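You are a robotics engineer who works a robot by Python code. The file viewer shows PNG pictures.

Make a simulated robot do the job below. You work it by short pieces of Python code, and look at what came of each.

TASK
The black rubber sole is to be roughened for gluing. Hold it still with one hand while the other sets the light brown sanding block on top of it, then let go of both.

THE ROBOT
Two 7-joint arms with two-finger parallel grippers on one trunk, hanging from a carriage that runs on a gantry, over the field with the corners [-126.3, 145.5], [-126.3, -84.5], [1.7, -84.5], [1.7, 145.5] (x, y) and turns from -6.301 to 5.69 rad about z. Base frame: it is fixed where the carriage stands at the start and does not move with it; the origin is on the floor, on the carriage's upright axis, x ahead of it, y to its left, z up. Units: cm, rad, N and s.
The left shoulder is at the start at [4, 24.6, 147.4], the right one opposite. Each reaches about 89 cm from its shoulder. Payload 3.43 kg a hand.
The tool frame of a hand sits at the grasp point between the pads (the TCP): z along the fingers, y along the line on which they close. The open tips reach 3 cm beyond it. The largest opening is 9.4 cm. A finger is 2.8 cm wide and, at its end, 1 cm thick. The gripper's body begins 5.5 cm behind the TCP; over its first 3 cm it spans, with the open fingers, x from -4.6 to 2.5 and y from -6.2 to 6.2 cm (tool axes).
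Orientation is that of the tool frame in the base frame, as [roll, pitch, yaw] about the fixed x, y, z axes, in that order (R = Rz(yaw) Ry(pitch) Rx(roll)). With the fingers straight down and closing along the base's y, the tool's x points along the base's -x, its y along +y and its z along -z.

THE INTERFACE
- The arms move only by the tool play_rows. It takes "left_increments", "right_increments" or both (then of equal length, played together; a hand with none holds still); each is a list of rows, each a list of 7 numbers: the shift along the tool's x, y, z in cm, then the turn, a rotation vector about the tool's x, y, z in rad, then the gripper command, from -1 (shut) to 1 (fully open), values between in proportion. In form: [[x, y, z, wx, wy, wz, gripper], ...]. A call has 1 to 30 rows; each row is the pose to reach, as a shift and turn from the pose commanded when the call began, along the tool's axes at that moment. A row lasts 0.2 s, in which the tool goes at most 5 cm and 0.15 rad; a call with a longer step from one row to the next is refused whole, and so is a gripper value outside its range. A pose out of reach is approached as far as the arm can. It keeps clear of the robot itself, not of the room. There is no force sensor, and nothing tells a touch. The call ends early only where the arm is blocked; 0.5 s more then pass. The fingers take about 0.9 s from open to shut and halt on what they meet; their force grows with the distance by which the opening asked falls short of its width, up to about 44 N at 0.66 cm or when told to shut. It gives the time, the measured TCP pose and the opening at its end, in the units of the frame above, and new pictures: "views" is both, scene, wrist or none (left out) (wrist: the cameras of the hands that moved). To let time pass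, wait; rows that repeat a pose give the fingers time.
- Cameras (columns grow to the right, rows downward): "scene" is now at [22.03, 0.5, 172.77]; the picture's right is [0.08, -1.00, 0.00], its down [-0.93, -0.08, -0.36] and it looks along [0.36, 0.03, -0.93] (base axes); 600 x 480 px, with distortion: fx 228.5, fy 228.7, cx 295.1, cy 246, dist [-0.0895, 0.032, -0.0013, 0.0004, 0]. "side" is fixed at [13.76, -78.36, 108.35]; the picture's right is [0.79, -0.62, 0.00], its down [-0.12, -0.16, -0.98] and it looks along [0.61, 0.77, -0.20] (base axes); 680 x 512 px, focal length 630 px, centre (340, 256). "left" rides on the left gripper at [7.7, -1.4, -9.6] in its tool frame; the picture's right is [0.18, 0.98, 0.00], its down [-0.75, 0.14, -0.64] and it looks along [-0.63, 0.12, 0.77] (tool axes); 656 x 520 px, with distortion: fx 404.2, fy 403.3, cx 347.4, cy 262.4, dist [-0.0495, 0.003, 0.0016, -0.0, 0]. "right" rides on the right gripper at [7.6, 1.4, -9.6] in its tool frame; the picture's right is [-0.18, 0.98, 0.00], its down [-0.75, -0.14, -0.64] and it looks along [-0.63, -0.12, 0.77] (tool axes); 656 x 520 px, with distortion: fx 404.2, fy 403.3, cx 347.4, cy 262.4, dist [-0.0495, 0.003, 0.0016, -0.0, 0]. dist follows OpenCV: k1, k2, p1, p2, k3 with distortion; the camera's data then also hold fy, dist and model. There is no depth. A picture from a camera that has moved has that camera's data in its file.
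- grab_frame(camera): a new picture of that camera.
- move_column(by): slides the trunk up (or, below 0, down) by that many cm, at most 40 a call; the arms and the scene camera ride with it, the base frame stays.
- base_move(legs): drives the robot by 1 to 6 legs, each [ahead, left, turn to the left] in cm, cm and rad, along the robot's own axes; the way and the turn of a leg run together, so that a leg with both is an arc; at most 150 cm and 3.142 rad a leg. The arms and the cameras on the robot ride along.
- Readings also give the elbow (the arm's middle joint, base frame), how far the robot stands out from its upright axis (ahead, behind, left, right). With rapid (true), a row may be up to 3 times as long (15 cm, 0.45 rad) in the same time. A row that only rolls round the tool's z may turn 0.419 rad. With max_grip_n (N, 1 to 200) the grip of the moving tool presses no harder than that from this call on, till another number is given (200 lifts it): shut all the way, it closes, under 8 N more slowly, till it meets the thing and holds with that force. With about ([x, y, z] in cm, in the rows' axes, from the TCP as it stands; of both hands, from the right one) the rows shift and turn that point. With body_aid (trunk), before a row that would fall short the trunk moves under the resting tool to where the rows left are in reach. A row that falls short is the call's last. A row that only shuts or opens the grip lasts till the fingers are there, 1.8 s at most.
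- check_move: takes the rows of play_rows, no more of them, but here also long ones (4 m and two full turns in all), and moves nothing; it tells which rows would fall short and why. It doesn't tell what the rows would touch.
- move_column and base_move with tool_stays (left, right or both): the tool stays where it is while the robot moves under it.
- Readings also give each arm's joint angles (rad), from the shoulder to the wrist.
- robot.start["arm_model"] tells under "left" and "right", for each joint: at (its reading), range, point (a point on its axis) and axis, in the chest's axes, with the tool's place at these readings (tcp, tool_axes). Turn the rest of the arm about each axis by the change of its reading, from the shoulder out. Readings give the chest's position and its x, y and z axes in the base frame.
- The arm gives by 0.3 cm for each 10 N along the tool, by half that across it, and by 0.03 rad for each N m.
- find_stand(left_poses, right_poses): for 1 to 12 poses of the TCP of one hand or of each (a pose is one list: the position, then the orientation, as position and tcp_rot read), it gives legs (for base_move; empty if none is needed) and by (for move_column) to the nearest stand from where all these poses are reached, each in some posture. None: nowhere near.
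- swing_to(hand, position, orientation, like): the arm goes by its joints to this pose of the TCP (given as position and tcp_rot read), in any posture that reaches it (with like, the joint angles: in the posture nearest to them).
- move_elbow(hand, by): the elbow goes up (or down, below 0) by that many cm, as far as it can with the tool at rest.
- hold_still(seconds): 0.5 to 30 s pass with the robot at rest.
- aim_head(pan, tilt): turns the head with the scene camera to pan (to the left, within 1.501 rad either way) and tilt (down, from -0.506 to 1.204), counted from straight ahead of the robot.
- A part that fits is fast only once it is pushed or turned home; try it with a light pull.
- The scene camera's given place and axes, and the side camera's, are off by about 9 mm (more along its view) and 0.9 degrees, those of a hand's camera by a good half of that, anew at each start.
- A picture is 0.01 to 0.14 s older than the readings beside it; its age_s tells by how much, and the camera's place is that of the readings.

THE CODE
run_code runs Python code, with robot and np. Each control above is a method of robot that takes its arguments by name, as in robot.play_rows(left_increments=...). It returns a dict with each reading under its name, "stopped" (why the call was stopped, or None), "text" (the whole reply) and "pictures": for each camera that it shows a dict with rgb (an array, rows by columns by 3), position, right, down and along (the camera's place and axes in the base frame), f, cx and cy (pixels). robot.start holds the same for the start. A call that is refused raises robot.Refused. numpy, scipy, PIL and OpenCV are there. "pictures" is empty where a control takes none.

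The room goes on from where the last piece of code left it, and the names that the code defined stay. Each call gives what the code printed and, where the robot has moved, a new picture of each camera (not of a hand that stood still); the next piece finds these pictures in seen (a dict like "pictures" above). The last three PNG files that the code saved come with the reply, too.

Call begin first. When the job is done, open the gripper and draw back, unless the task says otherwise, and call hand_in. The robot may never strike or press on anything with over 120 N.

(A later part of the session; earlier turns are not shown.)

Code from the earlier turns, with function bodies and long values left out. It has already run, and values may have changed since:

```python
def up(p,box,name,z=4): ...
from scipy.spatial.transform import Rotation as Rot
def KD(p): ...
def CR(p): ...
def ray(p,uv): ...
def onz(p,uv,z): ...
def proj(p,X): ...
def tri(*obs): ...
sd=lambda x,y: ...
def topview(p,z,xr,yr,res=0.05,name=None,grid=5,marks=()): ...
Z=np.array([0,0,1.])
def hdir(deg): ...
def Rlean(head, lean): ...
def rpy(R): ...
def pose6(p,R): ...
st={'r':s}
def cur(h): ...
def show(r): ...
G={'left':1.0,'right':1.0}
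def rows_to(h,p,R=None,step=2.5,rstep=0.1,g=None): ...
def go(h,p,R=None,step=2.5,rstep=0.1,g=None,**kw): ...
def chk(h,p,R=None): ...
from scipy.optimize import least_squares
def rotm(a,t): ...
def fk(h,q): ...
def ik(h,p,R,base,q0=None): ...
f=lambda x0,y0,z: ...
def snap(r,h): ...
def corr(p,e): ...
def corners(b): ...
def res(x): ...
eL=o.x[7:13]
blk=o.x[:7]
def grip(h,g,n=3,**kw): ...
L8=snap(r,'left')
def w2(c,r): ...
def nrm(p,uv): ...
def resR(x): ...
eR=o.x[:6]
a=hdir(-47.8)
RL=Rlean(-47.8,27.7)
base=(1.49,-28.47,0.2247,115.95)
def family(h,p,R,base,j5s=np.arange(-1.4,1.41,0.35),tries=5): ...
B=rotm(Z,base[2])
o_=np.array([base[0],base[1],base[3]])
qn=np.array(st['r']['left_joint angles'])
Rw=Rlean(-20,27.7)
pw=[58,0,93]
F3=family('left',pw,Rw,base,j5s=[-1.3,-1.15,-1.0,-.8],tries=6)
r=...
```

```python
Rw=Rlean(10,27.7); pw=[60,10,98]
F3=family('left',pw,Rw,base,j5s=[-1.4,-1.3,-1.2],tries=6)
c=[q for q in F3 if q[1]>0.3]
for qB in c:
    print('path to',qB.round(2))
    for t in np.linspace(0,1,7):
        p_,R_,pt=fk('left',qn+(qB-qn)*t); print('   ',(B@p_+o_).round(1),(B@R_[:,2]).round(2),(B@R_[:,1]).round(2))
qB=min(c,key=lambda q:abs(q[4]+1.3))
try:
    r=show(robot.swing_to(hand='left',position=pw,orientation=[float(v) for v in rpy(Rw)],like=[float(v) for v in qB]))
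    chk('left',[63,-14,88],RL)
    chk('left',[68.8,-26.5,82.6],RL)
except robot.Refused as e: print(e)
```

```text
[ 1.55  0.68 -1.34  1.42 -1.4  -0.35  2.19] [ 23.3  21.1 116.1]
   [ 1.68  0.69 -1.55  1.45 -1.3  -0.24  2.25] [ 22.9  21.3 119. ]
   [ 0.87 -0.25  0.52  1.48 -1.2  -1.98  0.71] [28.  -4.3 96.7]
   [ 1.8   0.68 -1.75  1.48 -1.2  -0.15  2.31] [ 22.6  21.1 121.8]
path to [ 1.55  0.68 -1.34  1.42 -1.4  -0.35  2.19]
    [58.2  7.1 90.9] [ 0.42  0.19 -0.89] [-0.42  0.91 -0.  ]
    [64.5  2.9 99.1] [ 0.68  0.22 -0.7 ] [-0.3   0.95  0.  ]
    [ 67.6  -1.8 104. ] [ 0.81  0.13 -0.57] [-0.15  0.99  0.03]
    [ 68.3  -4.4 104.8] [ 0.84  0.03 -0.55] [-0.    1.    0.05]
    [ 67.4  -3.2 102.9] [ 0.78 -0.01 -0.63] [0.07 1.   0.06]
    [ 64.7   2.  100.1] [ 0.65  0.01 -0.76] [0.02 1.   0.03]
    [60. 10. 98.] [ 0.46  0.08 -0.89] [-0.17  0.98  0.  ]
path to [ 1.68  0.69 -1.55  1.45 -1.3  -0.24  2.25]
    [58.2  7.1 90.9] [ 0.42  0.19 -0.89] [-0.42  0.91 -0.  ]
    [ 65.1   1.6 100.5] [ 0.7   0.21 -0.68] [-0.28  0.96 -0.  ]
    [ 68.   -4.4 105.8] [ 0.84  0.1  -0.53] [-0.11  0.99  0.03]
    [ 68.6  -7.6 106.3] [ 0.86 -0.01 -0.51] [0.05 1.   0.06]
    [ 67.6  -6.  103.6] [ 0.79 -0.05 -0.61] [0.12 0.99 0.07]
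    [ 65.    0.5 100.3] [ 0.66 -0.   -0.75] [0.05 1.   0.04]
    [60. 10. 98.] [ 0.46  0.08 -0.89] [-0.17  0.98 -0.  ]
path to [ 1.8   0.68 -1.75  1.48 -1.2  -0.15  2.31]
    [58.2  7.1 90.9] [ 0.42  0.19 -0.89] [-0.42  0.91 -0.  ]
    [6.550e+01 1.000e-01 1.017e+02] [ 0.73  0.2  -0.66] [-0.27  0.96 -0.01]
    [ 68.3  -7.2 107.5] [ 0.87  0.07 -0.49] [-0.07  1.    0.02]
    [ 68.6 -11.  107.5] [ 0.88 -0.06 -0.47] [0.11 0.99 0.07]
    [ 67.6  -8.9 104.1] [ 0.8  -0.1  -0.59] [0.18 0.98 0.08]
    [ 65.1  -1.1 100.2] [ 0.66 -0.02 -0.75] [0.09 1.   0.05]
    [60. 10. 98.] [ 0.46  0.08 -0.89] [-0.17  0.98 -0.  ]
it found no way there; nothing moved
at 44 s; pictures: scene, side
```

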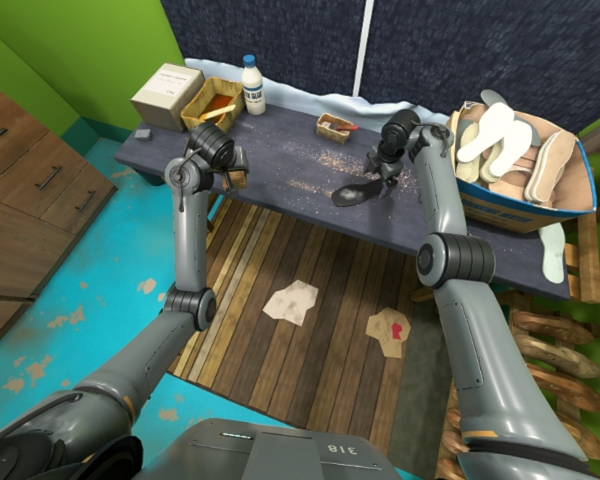

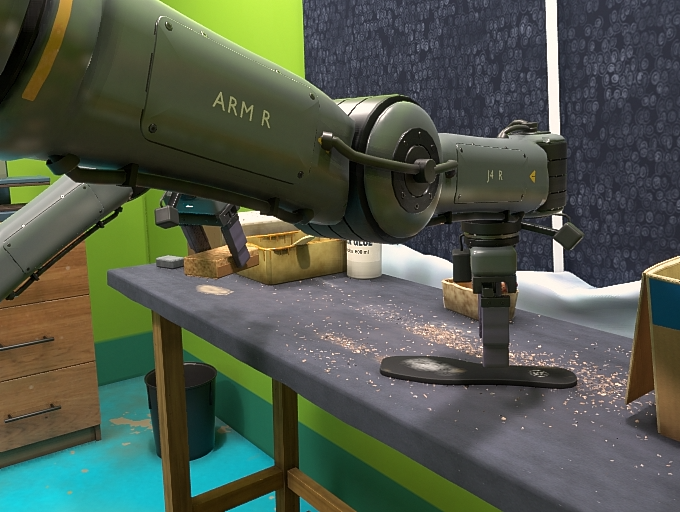

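```python
RH=Rlean(18,32)
ph=np.array([78.6,-37.5,78.65])-3.1*RH[:,2]-1.4*RH[:,0]
print(ph, robot.find_stand(left_poses=[pose6([68.8,-26.5,82.6],RL),pose6([63,-20,86],RL)],right_poses=[pose6(ph,RH),pose6(ph+[-3,0,7],RH)])['text'])
for bs in [(1.55,-33,0.05,116),(1.55,-35,0.03,116),(1.55,-33,0.0,116)]:
    print(bs)
    for p in ([68.8,-26.5,82.6],[63,-20,86]):
        e,q,pt=ik('left',p,RL,bs,[0.8,0.1,-0.2,1.2,-0.5,-1.4,0]);print('  L',e,q,pt[3])
    e,q,pt=ik('right',ph,RH,bs,[0.9,0,0,0.8,0,-1.2,0]);print('  R',e,q,pt[3],pt[4],pt[5])
r=go('right',[72,-31,88],Rlean(132.2,-3))
chk('right',[67,-24,90],Rlean(70,15))
```

```text
[ 78.16681051 -37.6407518   82.02083607] legs: []
by: -10.0
(1.55, -33, 0.05, 116)
  L 0.0 [ 0.73 -0.26  0.12  1.07 -0.7  -1.44 -0.14] [ 28.9 -15.2  93.5]
  L 1.33 [ 0.72 -0.35  0.49  1.28 -1.42 -1.72  0.26] [ 28.2 -17.3  93.5]
  R 0.0 [ 0.85 -0.17 -0.11  0.84 -0.01 -1.15 -0.06] [ 33.5 -49.8  96.4] [ 61.1 -42.8  97.1] [ 68.6 -40.8  98.1]
(1.55, -35, 0.03, 116)
  L 0.0 [ 0.69 -0.27  0.19  1.15 -0.61 -1.49 -0.29] [ 28.4 -17.9  92.7]
  L 1.64 [ 0.73 -0.35  0.59  1.3  -1.42 -1.76  0.19] [ 28.7 -19.6  93.6]
  R 0.0 [ 0.9  -0.21 -0.15  0.75 -0.   -1.11 -0.03] [ 33.8 -51.   97.9] [ 61.1 -42.9  97.4] [ 68.6 -40.8  98.1]
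(1.55, -33, 0.0, 116)
  L 0.0 [ 0.67 -0.27  0.18  1.18 -0.57 -1.5  -0.28] [ 28.4 -16.9  92.3]
  L 0.0 [ 0.51 -0.35  0.24  1.59 -0.19 -1.75 -0.77] [ 24.  -19.3  89.6]
  R 0.0 [ 0.91 -0.22 -0.13  0.73 -0.02 -1.1  -0.05] [ 33.5 -49.9  98.2] [ 61.1 -42.8  97.5] [ 68.6 -40.8  98.1]
t 45.2 stopped None
  left [58.21, 7.02, 90.77] [-3.14, 0.484, -2.707] w 6.12 q [0.576, -0.026, 0.031, 1.642, -0.644, -1.78, 0.791] elb [20.34, 0.41, 89.24]
  right [72.2, -31.05, 88.0] [3.138, -0.052, -0.827] w 9.38 q [1.183, -0.033, 0.134, 0.489, -1.189, -1.768, -0.93] elb [42.33, -43.58, 106.13]
  base [1.45, -28.42, 0.227] chest [1.49, -28.47, 115.97]
every row is in reach
at 45 s; pictures: scene, right, side
```

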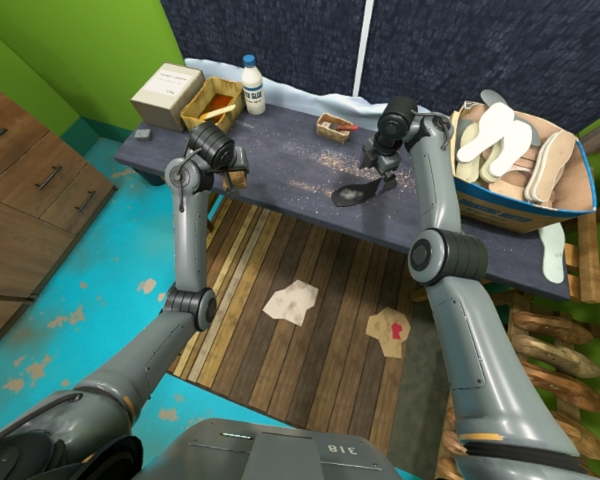

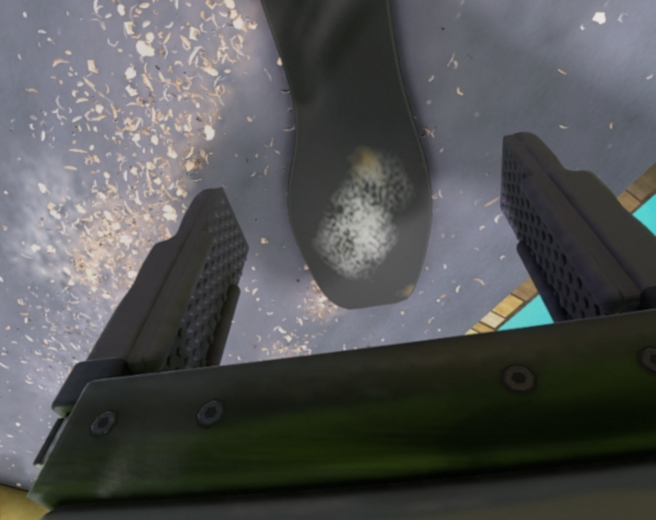

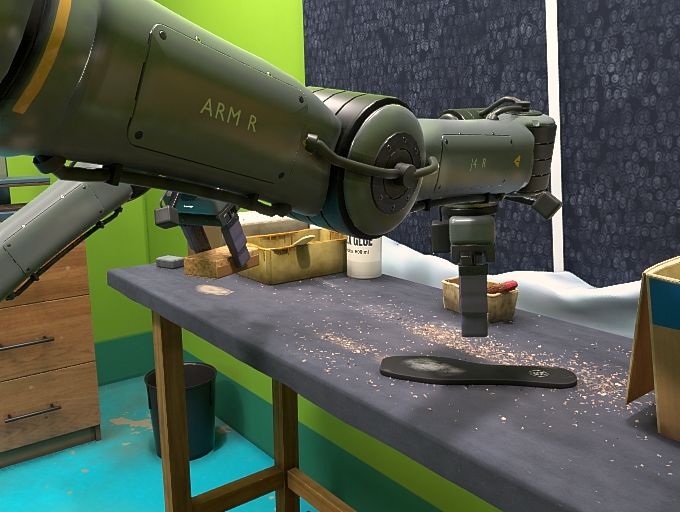

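```python
for bs in [(1.55,-33,0.0,116),(1.55,-33,0.0,108),(1.55,-28,-0.05,118),(1.55,-38,0.08,112)]:
    e,q,pt=ik('right',ph,RH,bs,[0.9,0,0,0.8,0,-1.2,0]);print(bs,'R',e,q,round(np.linalg.norm(pt[1]-pt[5]),1))
    family('left',[68.8,-26.5,82.6],RL,bs,j5s=[-1.35,-1.2,-1.0,-0.8,-0.6,0.],tries=5);
```

```text
(1.55, -33, 0.0, 116) R 0.0 [ 0.91 -0.22 -0.13  0.73 -0.02 -1.1  -0.05] 67.6
   [ 0.82 -0.06 -0.05  0.98 -1.2  -1.22  0.48] [ 32.5 -10.4  95.3]
   [ 1.11  0.26 -0.93  0.98 -1.2  -0.48  1.07] [ 36.3  -2.2 102.9]
   [ 0.75 -0.17  0.12  1.06 -1.   -1.4   0.17] [ 30.6 -13.7  93.6]
   [ 1.36  0.33 -1.49  1.06 -1.   -0.1   1.38] [ 37.9  -0.2 109.3]
   [ 1.53  0.32 -1.86  1.13 -0.8   0.09  1.6 ] [ 38.6  -0.5 113.9]
   [ 0.71 -0.23  0.17  1.13 -0.8  -1.46 -0.05] [ 29.4 -15.5  92.8]
   [ 1.67  0.27 -2.15  1.17 -0.6   0.21  1.8 ] [ 38.9  -1.8 117.6]
   [ 0.68 -0.26  0.18  1.17 -0.6  -1.49 -0.25] [ 28.6 -16.7  92.4]
   [ 0.64 -0.33  0.12  1.23  0.   -1.52 -0.8 ] [ 27.4 -19.   92.1]
(1.55, -33, 0.0, 108) R 0.0 [ 0.95 -0.22 -0.13  0.88 -0.07 -1.29  0.  ] 65.9
   [ 1.25  0.28 -0.95  1.04 -1.35 -0.43  1.24] [37.7 -1.6 99.3]
   [ 0.87 -0.3   0.37  1.1  -1.2  -1.67  0.26] [ 32.5 -17.4  89.3]
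   [ 1.41  0.34 -1.31  1.1  -1.2  -0.16  1.39] [ 38.2   0.2 103.6]
   [ 0.83 -0.33  0.34  1.18 -1.   -1.68  0.07] [ 31.5 -18.3  88.3]
   [ 1.6   0.36 -1.68  1.18 -1.    0.07  1.58] [ 38.3   0.7 108.6]
   [ 1.75  0.33 -1.98  1.23 -0.8   0.21  1.76] [ 38.2  -0.  112.6]
   [ 0.79 -0.34  0.3   1.23 -0.8  -1.69 -0.11] [ 30.6 -18.8  87.5]
   [ 0.77 -0.35  0.26  1.27 -0.6  -1.69 -0.27] [ 30.  -19.1  86.9]
   [ 1.87  0.28 -2.22  1.27 -0.6   0.31  1.93] [ 37.9  -1.5 115.9]
   [ 0.73 -0.34  0.1   1.32  0.   -1.69 -0.74] [ 29.2 -19.3  86.1]
(1.55, -28, -0.05, 118) R 0.0 [ 0.93 -0.21 -0.06  0.65 -0.03 -1.04 -0.15] 68.4
   [ 1.28  0.29 -1.41  1.02 -1.   -0.21  1.37] [ 39.2   1.5 109. ]
   [ 0.69 -0.18  0.04  1.09 -0.8  -1.36  0.09] [ 30.2 -10.7  94.3]
   [ 1.48  0.28 -1.82  1.09 -0.8   0.02  1.63] [ 40.2   1.2 114.2]
   [ 0.66 -0.23  0.08  1.14 -0.6  -1.41 -0.13] [ 29.  -12.2  93.7]
   [ 1.62  0.23 -2.13  1.14 -0.6   0.16  1.85] [ 4.060e+01 -1.000e-01  1.181e+02]
   [ 0.62 -0.33  0.07  1.2   0.   -1.45 -0.71] [ 27.4 -15.3  93.6]
(1.55, -38, 0.08, 112) R 0.0 [ 0.9  -0.2  -0.18  0.86 -0.   -1.22  0.04] 66.2
   [ 1.1   0.16 -0.63  0.88 -1.35 -0.67  0.89] [34.5 -7.2 99.1]
   [ 0.94 -0.07 -0.    0.88 -1.35 -1.24  0.53] [ 32.9 -13.1  94.7]
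   [ 1.3   0.28 -1.18  0.96 -1.2  -0.23  1.16] [ 35.4  -4.  104.2]
   [ 0.88 -0.18  0.21  0.96 -1.2  -1.45  0.27] [ 31.6 -16.5  93. ]
   [ 0.83 -0.25  0.27  1.05 -1.   -1.54  0.03] [ 30.4 -18.6  91.8]
   [ 1.49  0.32 -1.61  1.05 -1.    0.05  1.39] [ 35.9  -2.9 109.2]
   [ 1.64  0.3  -1.93  1.11 -0.8   0.22  1.59] [ 36.1  -3.3 113.1]
   [ 0.79 -0.29  0.27  1.11 -0.8  -1.57 -0.17] [ 29.5 -19.9  91.1]
   [ 0.76 -0.31  0.25  1.16 -0.6  -1.59 -0.35] [ 28.8 -20.8  90.5]
   [ 1.75  0.26 -2.18  1.16 -0.6   0.32  1.77] [ 36.2  -4.4 116.3]
   [ 0.72 -0.35  0.15  1.22  0.   -1.61 -0.86] [ 27.9 -22.3  90.1]
at 45 s; pictures: none, as the robot has not moved
```

```python
r=go('right',[67,-24,90],Rlean(70,15))
chk('right',[66,-17,90],Rlean(29,32))
r=go('right',[66,-17,90],Rlean(29,32),g=-1)
if abs(r['right_position'][1]+17)<1:
    r=show(robot.base_move(legs=[[0,0,-0.197],[0.0,-3.7,0]]))
    chk('right',ph+[0,0,5],RH); chk('right',ph,RH)
    chk('left',[68.8,-26.5,82.6],RL)
```

```text
t 49.2 stopped None
  left [58.2, 7.03, 90.78] [-3.14, 0.484, -2.707] w 6.12 q [0.576, -0.028, 0.031, 1.642, -0.644, -1.782, 0.791] elb [20.56, 0.3, 89.31]
  right [67.05, -23.9, 90.06] [3.14, 0.259, -1.926] w 9.38 q [0.764, -0.22, -0.047, 1.286, 0.195, -1.894, -0.995] elb [33.28, -38.68, 94.16]
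  base [1.45, -28.42, 0.227] chest [1.36, -28.39, 115.94]
every row is in reach
t 51.3 stopped None
  left [58.21, 7.04, 90.78] [-3.14, 0.484, -2.707] w 6.12 q [0.576, -0.026, 0.031, 1.642, -0.644, -1.78, 0.791] elb [20.55, 0.52, 89.29]
  right [65.64, -16.98, 90.06] [-3.139, 0.564, -2.631] w 0.01 q [0.634, -0.213, -0.41, 1.435, 0.682, -1.534, -0.499] elb [29.89, -38.7, 90.97]
  base [1.45, -28.42, 0.227] chest [1.38, -28.39, 115.98]
t 53.5 stopped None
  left [63.9, -7.95, 90.95] [-3.14, 0.484, -2.899] w 6.12 q [0.576, -0.028, 0.031, 1.642, -0.644, -1.78, 0.789] elb [25.74, -7.41, 89.52]
  right [66.76, -33.01, 90.09] [-3.14, 0.562, -2.821] w 0.01 q [0.634, -0.215, -0.407, 1.435, 0.681, -1.534, -0.503] elb [27.67, -47.29, 91.33]
  base [1.49, -31.87, 0.036] chest [1.28, -32.15, 115.97]
every row is in reach
every row is in reach
every row is in reach
at 53 s; pictures: scene, right, left, side
```

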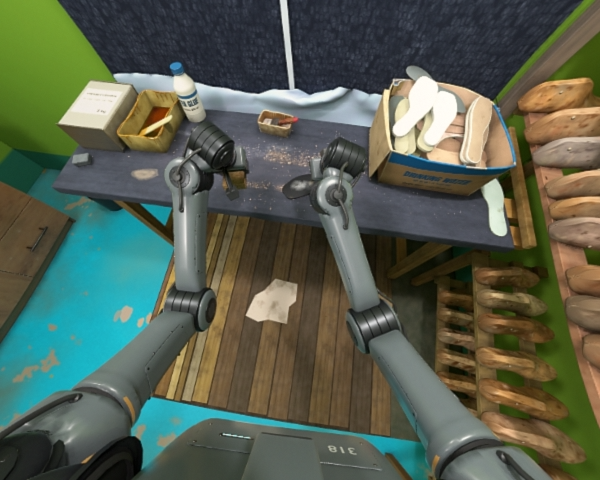

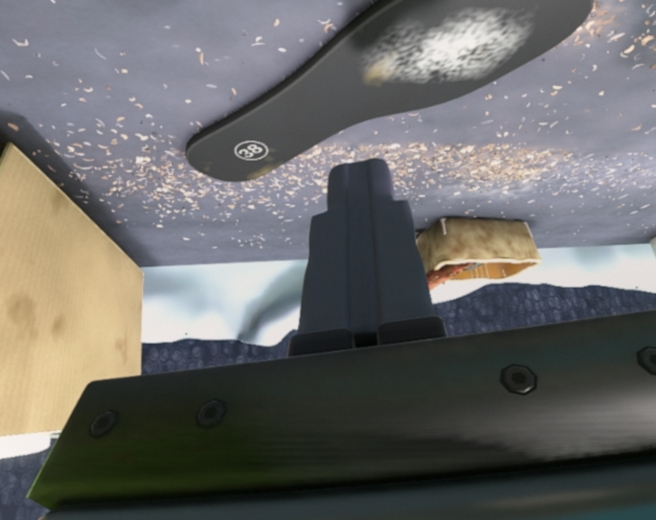

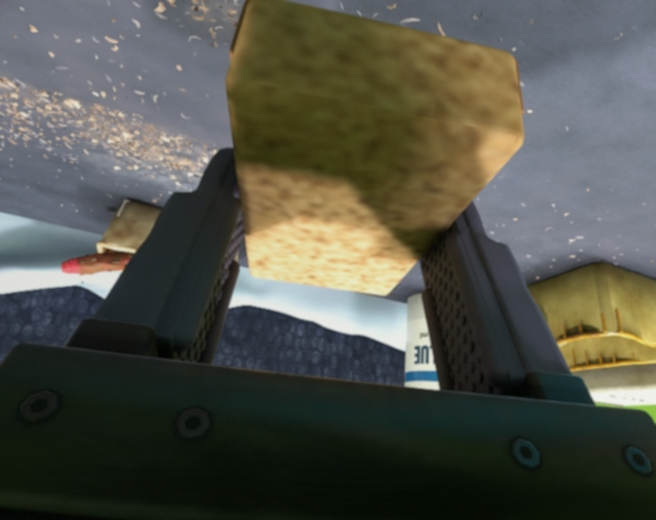

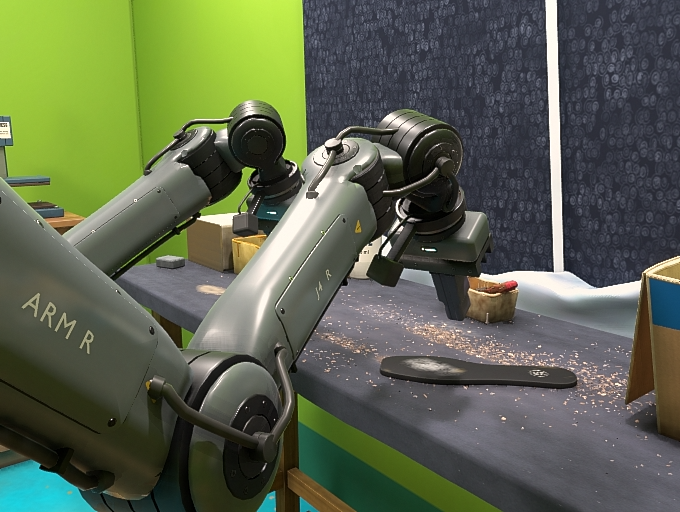

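```python
R8=dict(seen['right']); print('logo',onz(corr(R8,eR),(251,151),78.6))
r=go('right',ph+[-1,0,4.5],RH)
r=go('right',ph+[0,0,2],RH,step=1,views='wrist'); R9=snap(r,'right')
up(robot.grab_frame(camera='side')['pictures']['side'],(380,200,680,440),'a.png',4)
```

```text
logo [ 78.36580149 -36.79479722  78.6       ]
t 54.9 stopped None
  left [63.75, -8.11, 90.82] [-3.14, 0.484, -2.899] w 6.12 q [0.576, -0.028, 0.031, 1.642, -0.644, -1.78, 0.791] elb [25.49, -7.47, 89.31]
  right [77.04, -37.82, 86.32] [3.141, 0.557, -2.829] w 0.01 q [0.864, -0.293, -0.003, 0.939, 0.412, -1.237, -0.536] elb [32.41, -45.99, 97.34]
  base [1.49, -31.89, 0.036] chest [1.26, -32.2, 115.97]
t 56.0 stopped None
  left [63.78, -8.12, 90.84] [-3.14, 0.484, -2.899] w 6.12 q [0.576, -0.026, 0.031, 1.642, -0.644, -1.78, 0.791] elb [25.49, -7.47, 89.31]
  right [78.2, -37.7, 84.02] [-3.141, 0.556, -2.83] w 0.01 q [0.902, -0.295, 0.047, 0.812, 0.36, -1.141, -0.51] elb [33.37, -46.0, 98.25]
  base [1.49, -31.89, 0.036] chest [1.23, -32.08, 115.97]
at 56 s; pictures: scene, right, side, a.png
```

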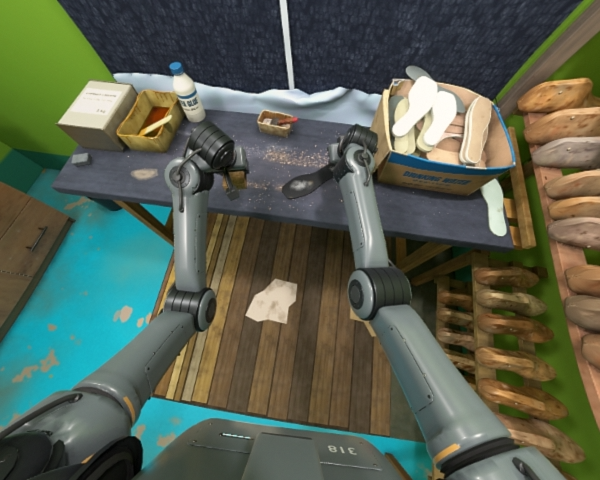

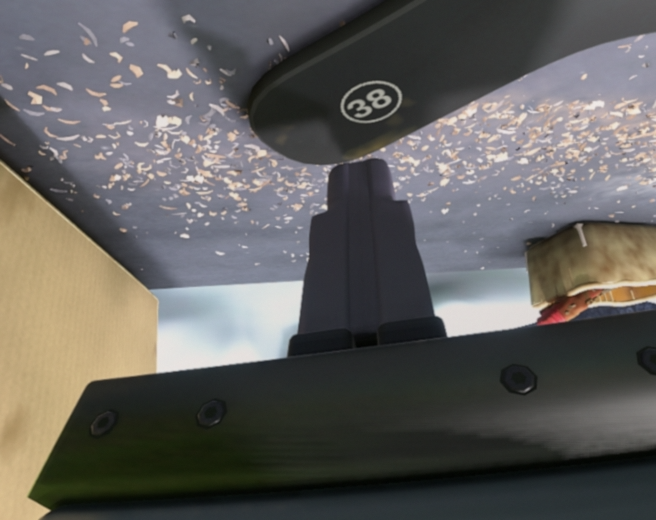

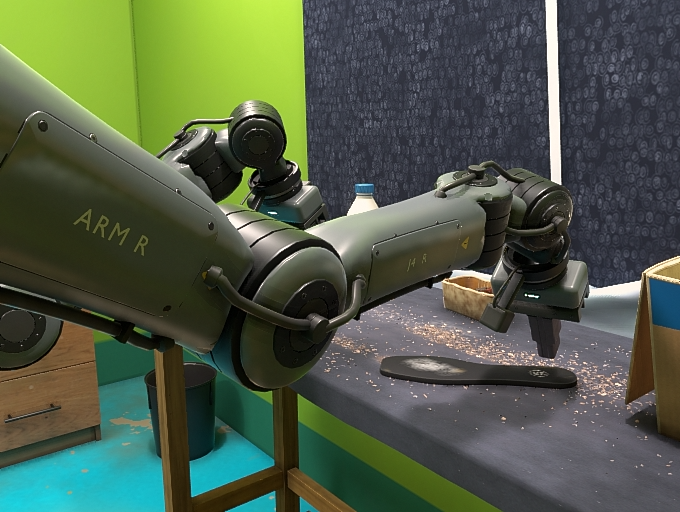

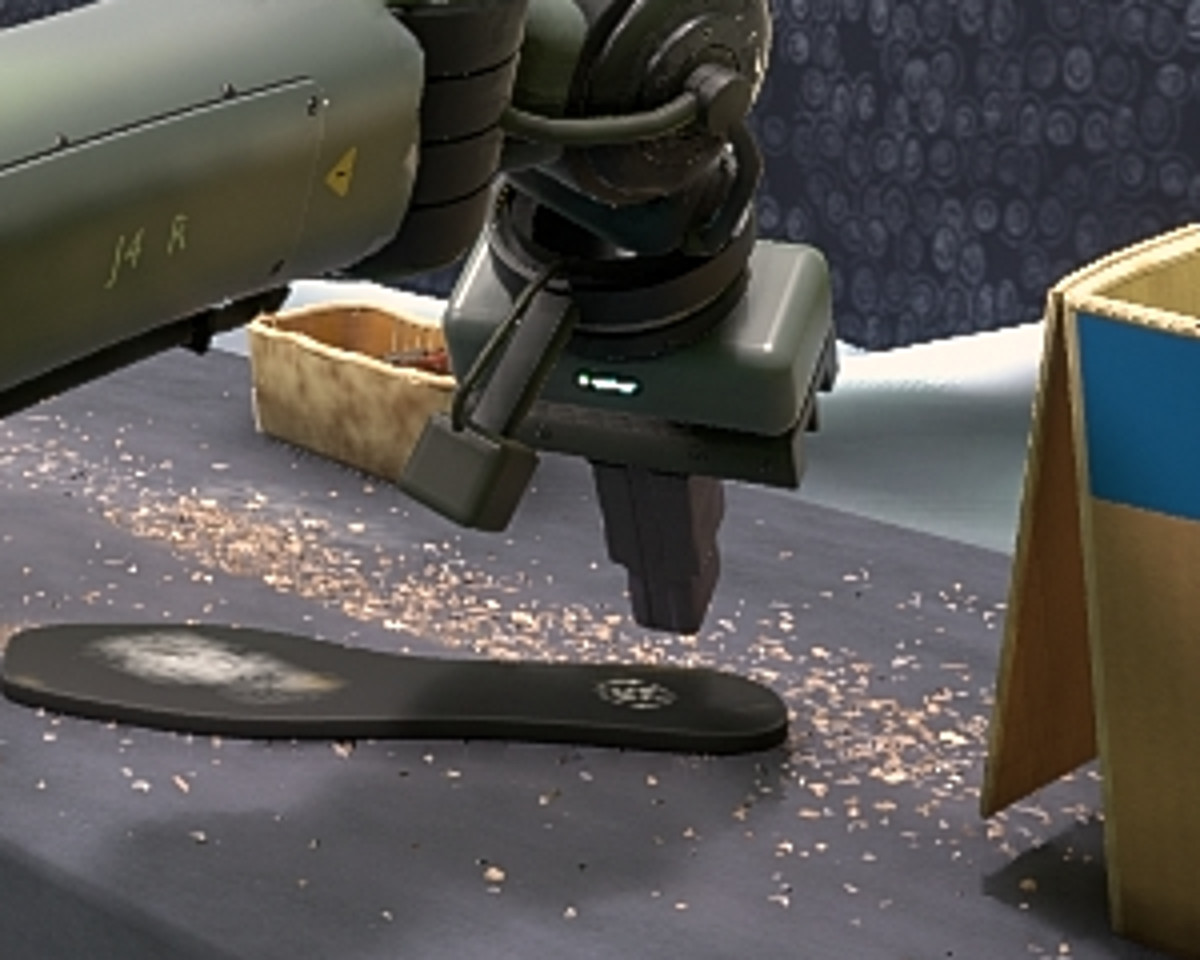

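```python
chk('left',[64,-16,87],RL)
r=go('left',[64,-16,87],RL,step=2)
def nudge(h,d,n=1,**kw):
    p0,R0=cur(h); dd=R0.T@np.array(d,float)
    r=robot.play_rows(**{h+'_increments':[[*map(float,dd*i/n),0,0,0,G[h]] for i in range(1,n+1)]},**kw); st['r']=r
    if r['stopped'] or 'short' in r['text']: print(r['text'])
    return r
z0=cur('right')[0][2]; cmd=z0
for dz in [1.2,0.3]+[0.2]*7:
    r=nudge('right',[0,0,-dz],n=3 if dz>1 else 1); cmd-=dz
    z=r['right_position'][2]
    print(round(cmd,2),r['right_position'],r['right_tcp_rot'],'lag',round(z-cmd,2))
    if z-cmd>0.28 or r['stopped']: break
up(robot.grab_frame(camera='side')['pictures']['side'],(380,200,680,440),'a.png',4)
```

```text
every row is in reach
t 60.0 stopped None
  left [64.17, -16.0, 87.02] [3.138, 0.487, 2.306] w 6.12 q [0.579, -0.307, 0.194, 1.524, 0.098, -1.766, -1.016] elb [25.29, -16.59, 90.37]
  right [78.18, -37.71, 84.02] [-3.141, 0.556, -2.83] w 0.01 q [0.902, -0.295, 0.045, 0.813, 0.361, -1.143, -0.51] elb [33.37, -46.0, 98.25]
  base [1.49, -31.89, 0.036] chest [1.27, -31.97, 115.94]
82.82 [78.21, -37.59, 82.89] [-3.141, 0.556, -2.83] lag 0.07
82.52 [78.18, -37.6, 82.71] [-3.141, 0.556, -2.83] lag 0.19
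82.32 [78.14, -37.49, 82.44] [-3.141, 0.556, -2.83] lag 0.12
82.12 [78.11, -37.45, 82.28] [-3.141, 0.556, -2.83] lag 0.16
81.92 [78.32, -37.59, 82.08] [-3.141, 0.556, -2.83] lag 0.16
81.72 [78.34, -37.59, 82.07] [-3.141, 0.556, -2.83] lag 0.35
at 64 s; pictures: scene, right, left, side, a.png
```

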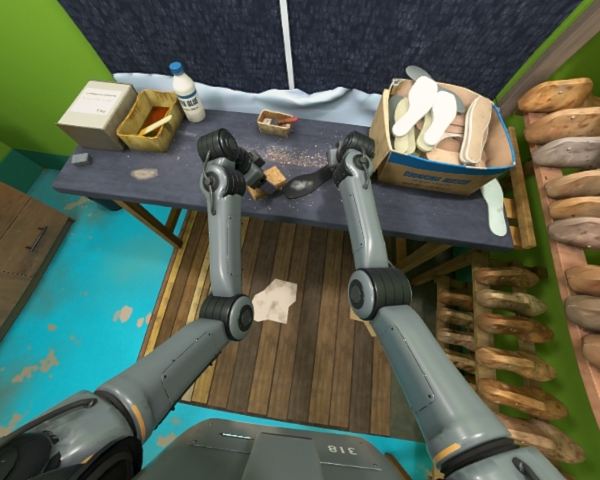

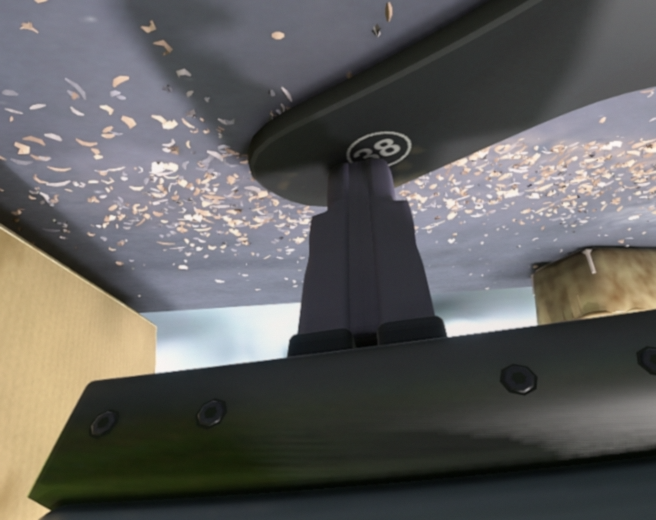

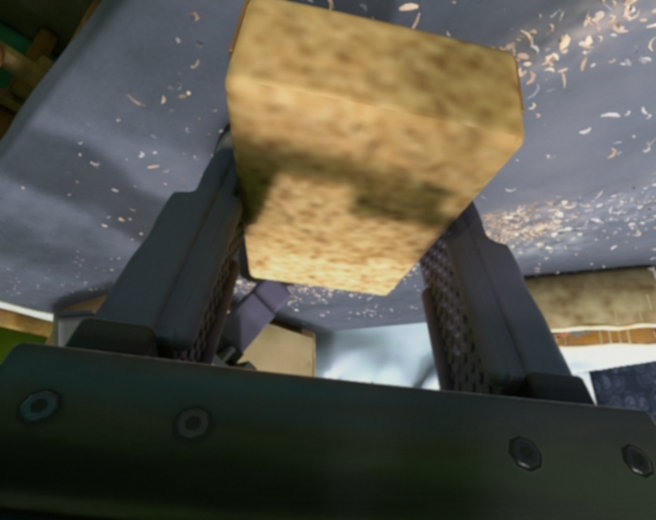

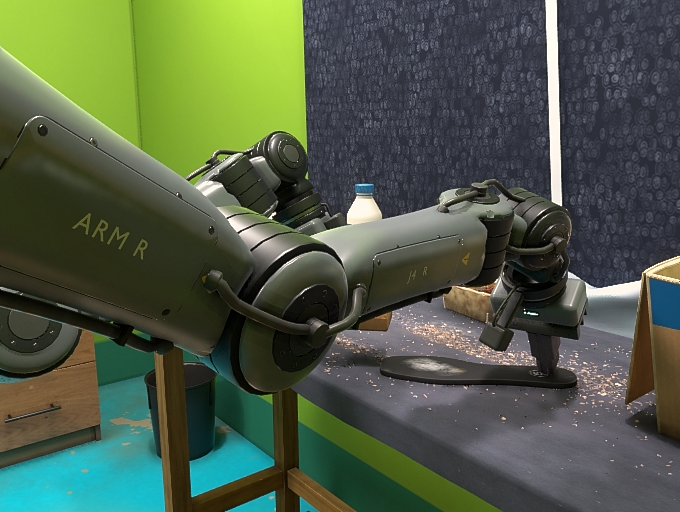

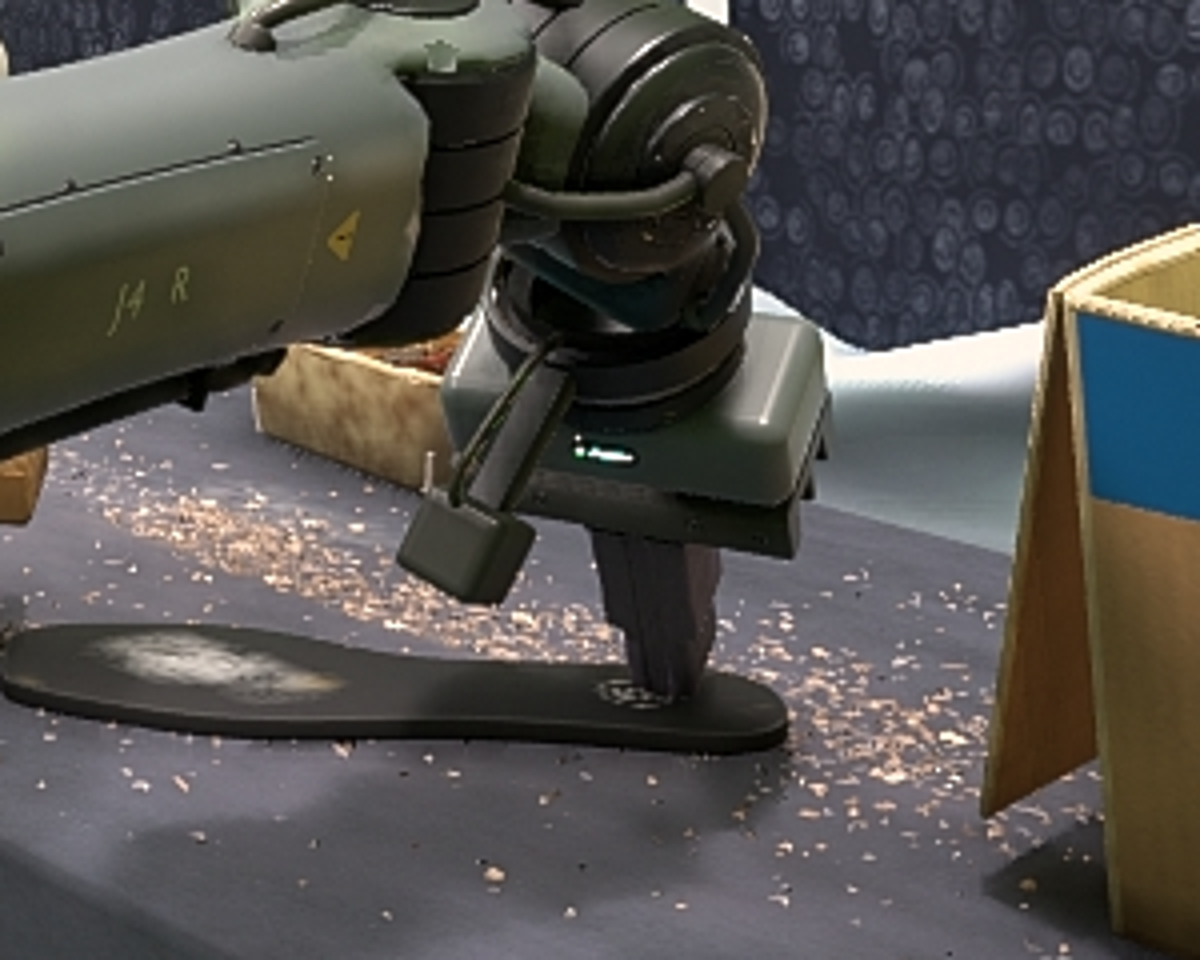

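```python
r=nudge('right',[0,0,-0.2]); cmd-=0.2; print(round(cmd,2),r['right_position'],r['right_tcp_rot'],r['right_joint angles'])
# block centre in the left tool frame, from the picture at the grip
uv=[(226,78),(524,143),(250,277),(388,295),(247,-3),(515,54)]
pc=corr(L8,eL)
o=least_squares(lambda x:(proj(pc,corners([x[0],x[1],x[3],x[2],*blk[4:]]))-np.array(uv)).ravel(),[64.6,20,14.6,80.44],loss='soft_l1')
print(o.x.round(2),o.fun.round(1))
cT=L8['tR'].T@(np.array([o.x[0],o.x[1],blk[2]])-L8['tp']); print('centre in tool',cT)
target=np.array([69.3,-27.0,blk[2]+0.75])
pset=target-RL@cT; print(pset)
chk('left',pset+[0,0,1.5]-3*a,RL); chk('left',pset,RL)
```

```text
81.52 [78.35, -37.59, 82.06] [-3.14, 0.561, -2.828] [0.899, -0.295, 0.066, 0.764, 0.333, -1.087, -0.499]
[64.61 20.18 15.35 80.57] [-3.7  1.2  0.8 -3.5  0.6 -1.4 -0.8  0.   0.8 -0.4 -0.2  2.4]
centre in tool [ 0.13918812 -0.02574056  1.689894  ]
[ 68.87418985 -26.4920765   82.750326  ]
left hand would fall short: row 3 (row 3: the arm would meet the robot's body; short by 3.0 cm and 0.0 rad; another posture of the arm reaches the last pose; with body_aid the robot looks for a place from which the rows are in reach)
left hand would fall short: row 3, 4 (row 3: the arm would meet the robot's body; short by 3.2 cm and 0.0 rad; another posture of the arm reaches the last pose; with body_aid the robot looks for a place from which the rows are in reach)
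at 64 s; pictures: scene, side
```

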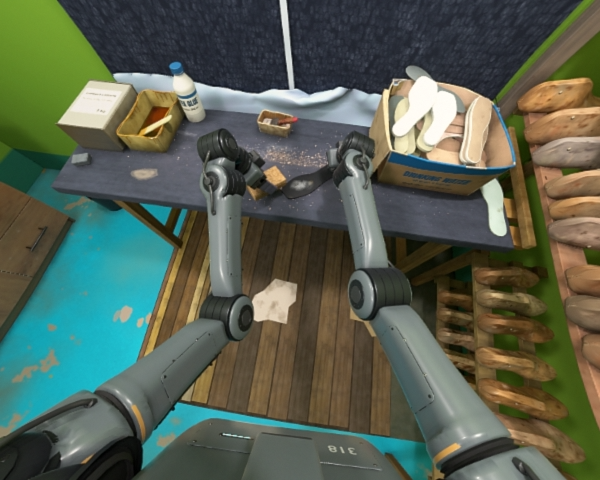

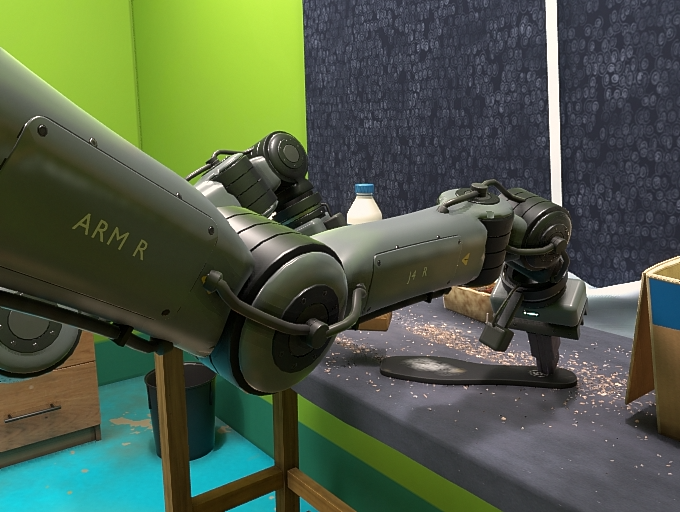

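```python
def path_rows(h,wps,step=3,rstep=0.14):
    p0,R0=cur(h); rows=[]; pa,Ra=p0,R0
    for p,R in wps:
        p=np.array(p,float); w=Rot.from_matrix(Ra.T@R).as_rotvec()
        n=int(max(1,np.ceil(np.linalg.norm(p-pa)/step),np.ceil(np.linalg.norm(w)/rstep)))
        for i in range(1,n+1):
            pi=pa+(p-pa)*i/n; Ri=Ra@Rot.from_rotvec(w*i/n).as_matrix()
            rows.append([*map(float,R0.T@(pi-p0)),*map(float,Rot.from_matrix(R0.T@Ri).as_rotvec()),G[h]])
        pa,Ra=p,R
    return rows
def chkp(name,wps,**k):
    rows=path_rows('left',wps,**k); print(name,len(rows),robot.check_move(left_increments=rows)['text'])
up1=pset+[0,0,1.5]
chkp('low first',[([64,-16,84],RL),(up1,RL),(pset,RL)],step=2)
chkp('out first',[([70,-16,84.3],RL),(up1,RL),(pset,RL)],step=2)
chkp('far out first',[([75,-17,84.3],RL),(up1,RL),(pset,RL)],step=2)
chkp('back',[([66,-10,86],Rlean(10,27.7)),(up1,RL),(pset,RL)])
chkp('less yaw',[(up1,Rlean(-38,27.7)),(pset,Rlean(-38,27.7))],step=2)
chkp('fine',[(up1,RL),(pset,RL)],step=0.6)
```

```text
low first 9 left hand would fall short: row 5, 6, 7, 8, 9 (row 5: the arm would meet the robot's body; short by 0.9 cm and 0.0 rad; another posture of the arm reaches the last pose; with body_aid the robot looks for a place from which the rows are in reach)
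out first 11 left hand would fall short: row 8 (row 8: the arm would meet the robot's body; short by 0.8 cm and 0.0 rad; another posture of the arm reaches the last pose; with body_aid the robot looks for a place from which the rows are in reach)
far out first 13 left hand would fall short: row 11 (row 11: the arm would meet the robot's body; short by 1.3 cm and 0.0 rad; another posture of the arm reaches the last pose; with body_aid the robot looks for a place from which the rows are in reach)
back 17 left hand would fall short: row 15 (row 15: the arm would meet the robot's body; short by 1.1 cm and 0.07 rad; another posture of the arm reaches the last pose; with body_aid the robot looks for a place from which the rows are in reach)
less yaw 7 left hand would fall short: row 4, 5, 6, 7 (row 4: the arm would meet the robot's body; short by 1.8 cm and 0.035 rad; another posture of the arm reaches the last pose; with body_aid the robot looks for a place from which the rows are in reach)
fine 23 left hand would fall short: row 12, 13, 14, 15, 16, 17, 18, 19, 20, 21, 22, 23 (row 12: the arm would meet the robot's body; short by 0.5 cm and 0.0 rad; another posture of the arm reaches the last pose; with body_aid the robot looks for a place from which the rows are in reach)
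at 64 s; pictures: scene, side
```

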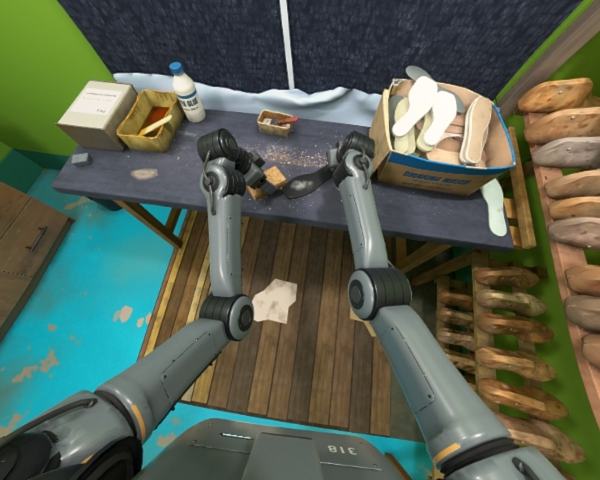

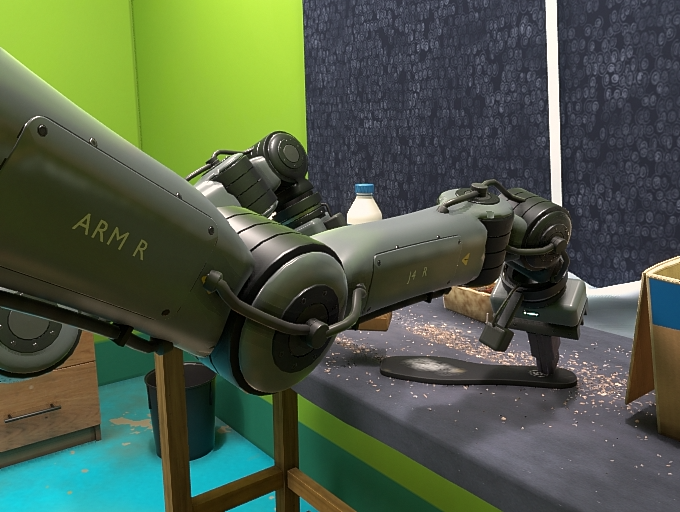

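```python
base=(1.27,-31.97,0.03,115.95)
pm=np.array([69,-18.5,84.6])
print(st['r']['chest axes'])
family('left',pm,RL,base,j5s=[-1.4,-1.2,-1.0,-0.7,-0.4,-.2,0.,.2,.4,.7],tries=4);
chkp('mid',[([67,-16,85],RL),(pm,RL)],step=1.5)
```

```text
[[0.9995, 0.0317, 0.0], [-0.0317, 0.9995, -0.0001], [0.0, 0.0001, 1.0]]
   [ 1.22  0.37 -1.1   1.   -1.2  -0.27  1.11] [ 35.3   3.5 106.2]
   [ 0.83 -0.13  0.28  1.   -1.2  -1.45  0.21] [ 31.5 -10.1  95.5]
   [ 1.43  0.42 -1.55  1.08 -1.    0.01  1.34] [ 36.    4.8 111.4]
   [ 0.79 -0.2   0.34  1.08 -1.   -1.53 -0.02] [ 30.5 -12.2  94.5]
   [ 0.74 -0.25  0.34  1.17 -0.7  -1.58 -0.31] [ 29.2 -14.   93.6]
   [ 1.66  0.39 -2.04  1.17 -0.7   0.24  1.63] [ 36.6   4.  117.4]
   [ 0.71 -0.28  0.3   1.22 -0.4  -1.59 -0.58] [ 28.4 -15.1  93. ]
   [ 1.81  0.3  -2.4   1.22 -0.4   0.35  1.9 ] [ 36.9   1.6 121.6]
   [ 0.7  -0.29  0.26  1.24 -0.2  -1.6  -0.75] [ 28.1 -15.6  92.9]
   [ 0.7  -0.3   0.23  1.25  0.   -1.6  -0.91] [ 28.  -15.9  92.9]
   [ 0.7  -0.31  0.2   1.24  0.2  -1.6  -1.08] [ 28.1 -16.2  93.2]
   [ 0.72 -0.31  0.17  1.22  0.4  -1.59 -1.25] [ 28.5 -16.4  93.6]
   [ 0.76 -0.32  0.15  1.17  0.7  -1.58 -1.51] [ 29.3 -16.8  94.7]
mid 6 every row is in reach
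at 64 s; pictures: scene, side
```

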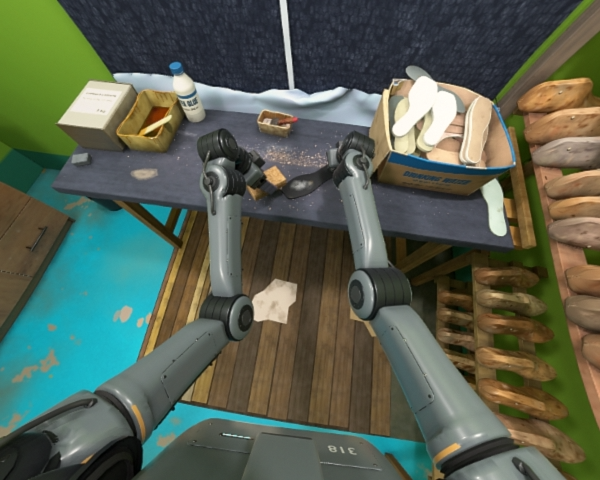

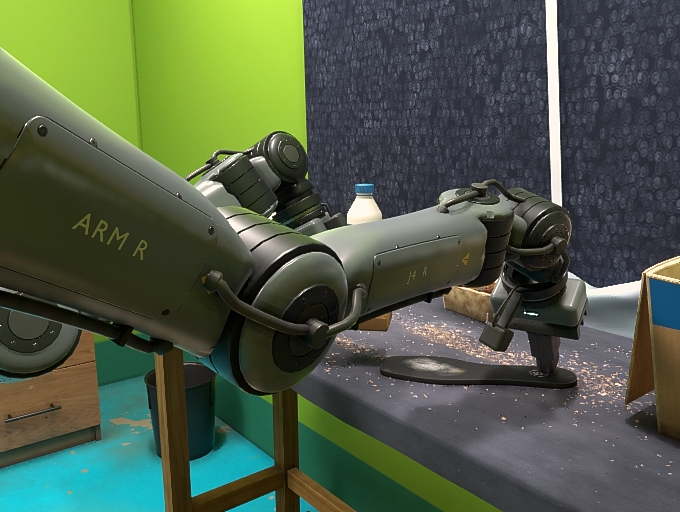

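```python
B=rotm(Z,base[2]);o_=np.array([base[0],base[1],base[3]])
qn=np.array(st['r']['left_joint angles'])
pw=[71,-15,88]
c=family('left',pw,RL,base,j5s=[-1.1],tries=8)
qB=min(c,key=lambda q:np.linalg.norm(q-qn))
zs=[]
for t in np.linspace(0,1,7):
    p_,R_,pt=fk('left',qn+(qB-qn)*t); print('   ',(B@p_+o_).round(1),(B@R_[:,2]).round(2),(B@R_[:,1]).round(2)); zs.append((B@p_+o_)[2])
if min(zs)>85.5:
    try:
        r=show(robot.swing_to(hand='left',position=pw,orientation=[float(v) for v in rpy(RL)],like=[float(v) for v in qB]))
        chkp('direct',[(up1-4*a,RL),(up1,RL),(pset,RL)],step=1.5)
    except robot.Refused as e: print(e)
```

```text
[ 1.46  0.42 -1.47  0.96 -1.1   0.05  1.22] [ 36.2   4.8 112.6]
   [ 0.92 -0.15  0.43  0.96 -1.1  -1.57  0.02] [ 33.1 -10.   97.7]
    [ 64.1 -16.   87.1] [ 0.31 -0.35 -0.88] [0.74 0.67 0.  ]
    [ 66.  -15.2  86.9] [ 0.31 -0.31 -0.9 ] [0.73 0.68 0.02]
    [ 67.8 -14.7  86.8] [ 0.31 -0.28 -0.91] [0.73 0.69 0.04]
    [ 69.2 -14.4  86.8] [ 0.31 -0.27 -0.91] [0.72 0.69 0.04]
    [ 70.2 -14.4  87. ] [ 0.32 -0.28 -0.91] [0.73 0.69 0.04]
    [ 70.8 -14.6  87.4] [ 0.32 -0.31 -0.9 ] [0.73 0.68 0.03]
    [ 71. -15.  88.] [ 0.31 -0.34 -0.89] [0.74 0.67 0.  ]
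t 66.4 stopped None
  left [71.3, -14.82, 88.06] [-3.138, 0.471, 2.314] w 6.12 q [0.911, -0.248, 0.148, 1.058, 0.843, -1.66, -1.634] elb [32.56, -14.16, 96.85]
  right [78.22, -37.58, 82.07] [-3.14, 0.561, -2.828] w 0.01 q [0.906, -0.302, 0.068, 0.787, 0.37, -1.112, -0.532] elb [32.86, -45.79, 97.0]
  base [1.48, -31.89, 0.036] chest [1.31, -32.08, 114.75]
direct 12 every row is in reach
at 66 s; pictures: scene, left, side
```

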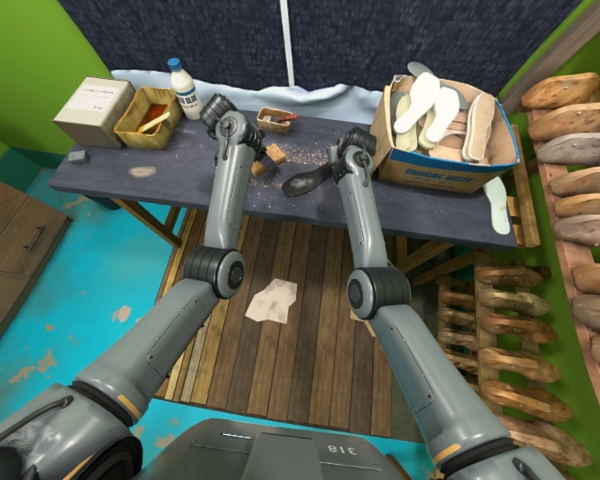

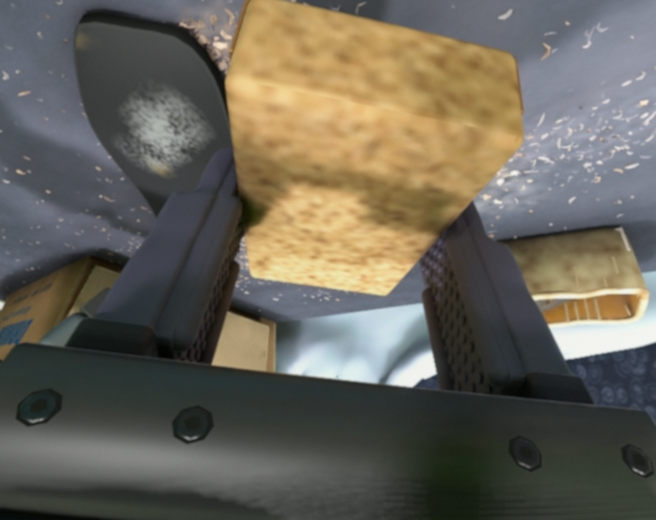

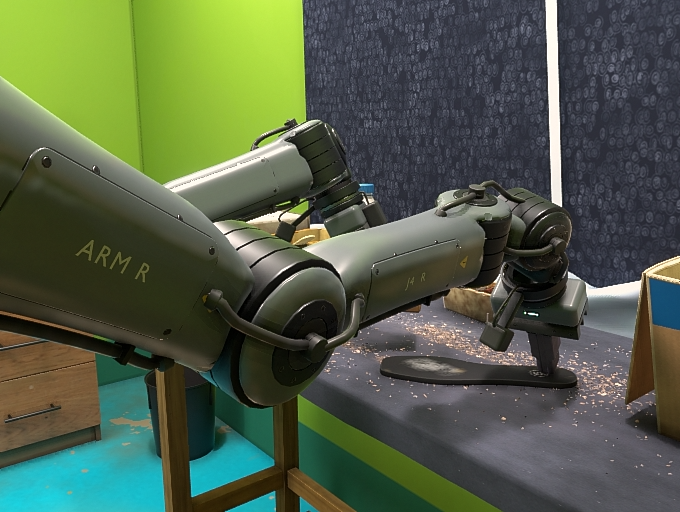

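```python
base=(1.31,-32.08,0.032,114.75);B=rotm(Z,base[2]);o_=np.array([base[0],base[1],base[3]])
ptR=fk('right',np.array(st['r']['right_joint angles']))[2]@B.T+o_
print('right elbow,j5,wrist',ptR[3:6].round(1))
for q in family('left',pset,RL,base,j5s=[0.5,0.85,1.1],tries=4):
    print((fk('left',q)[2]@B.T+o_)[3:6].round(1))
Lw=dict(seen['left']); topview(corr(Lw,eL),78.65,(60,85),(-43,-17),0.03,'a.png',grid=2);
r=nudge('right',[0,0,-0.1]); cmd-=0.1; print(round(cmd,2),r['right_position'],r['right_tcp_rot'])
r=go('left',pset+[0,0,2.2]-4.5*a,RL,step=1.5,views='both')
```

```text
right elbow,j5,wrist [[ 33.2 -45.8  97.2]
 [ 61.  -39.5  97.9]
 [ 68.7 -40.7  98.2]]
   [ 0.72 -0.4   0.07  1.14  0.5  -1.5  -1.22] [ 28.  -19.6  93.4]
[[ 28.  -19.6  93.4]
 [ 55.7 -22.9  98.8]
 [ 62.9 -19.9  99.6]]
81.42 [78.22, -37.58, 82.07] [-3.14, 0.563, -2.827]
t 68.5 stopped None
  left [65.91, -23.16, 84.96] [3.14, 0.482, 2.312] w 6.12 q [0.691, -0.333, -0.063, 1.285, 0.941, -1.655, -1.566] elb [27.47, -17.75, 92.12]
  right [78.22, -37.58, 82.06] [-3.14, 0.565, -2.827] w 0.01 q [0.902, -0.304, 0.068, 0.791, 0.368, -1.11, -0.532] elb [32.92, -45.78, 96.87]
  base [1.49, -31.89, 0.036] chest [1.32, -32.09, 114.75]
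at 68 s; pictures: scene, left, side, a.png
```

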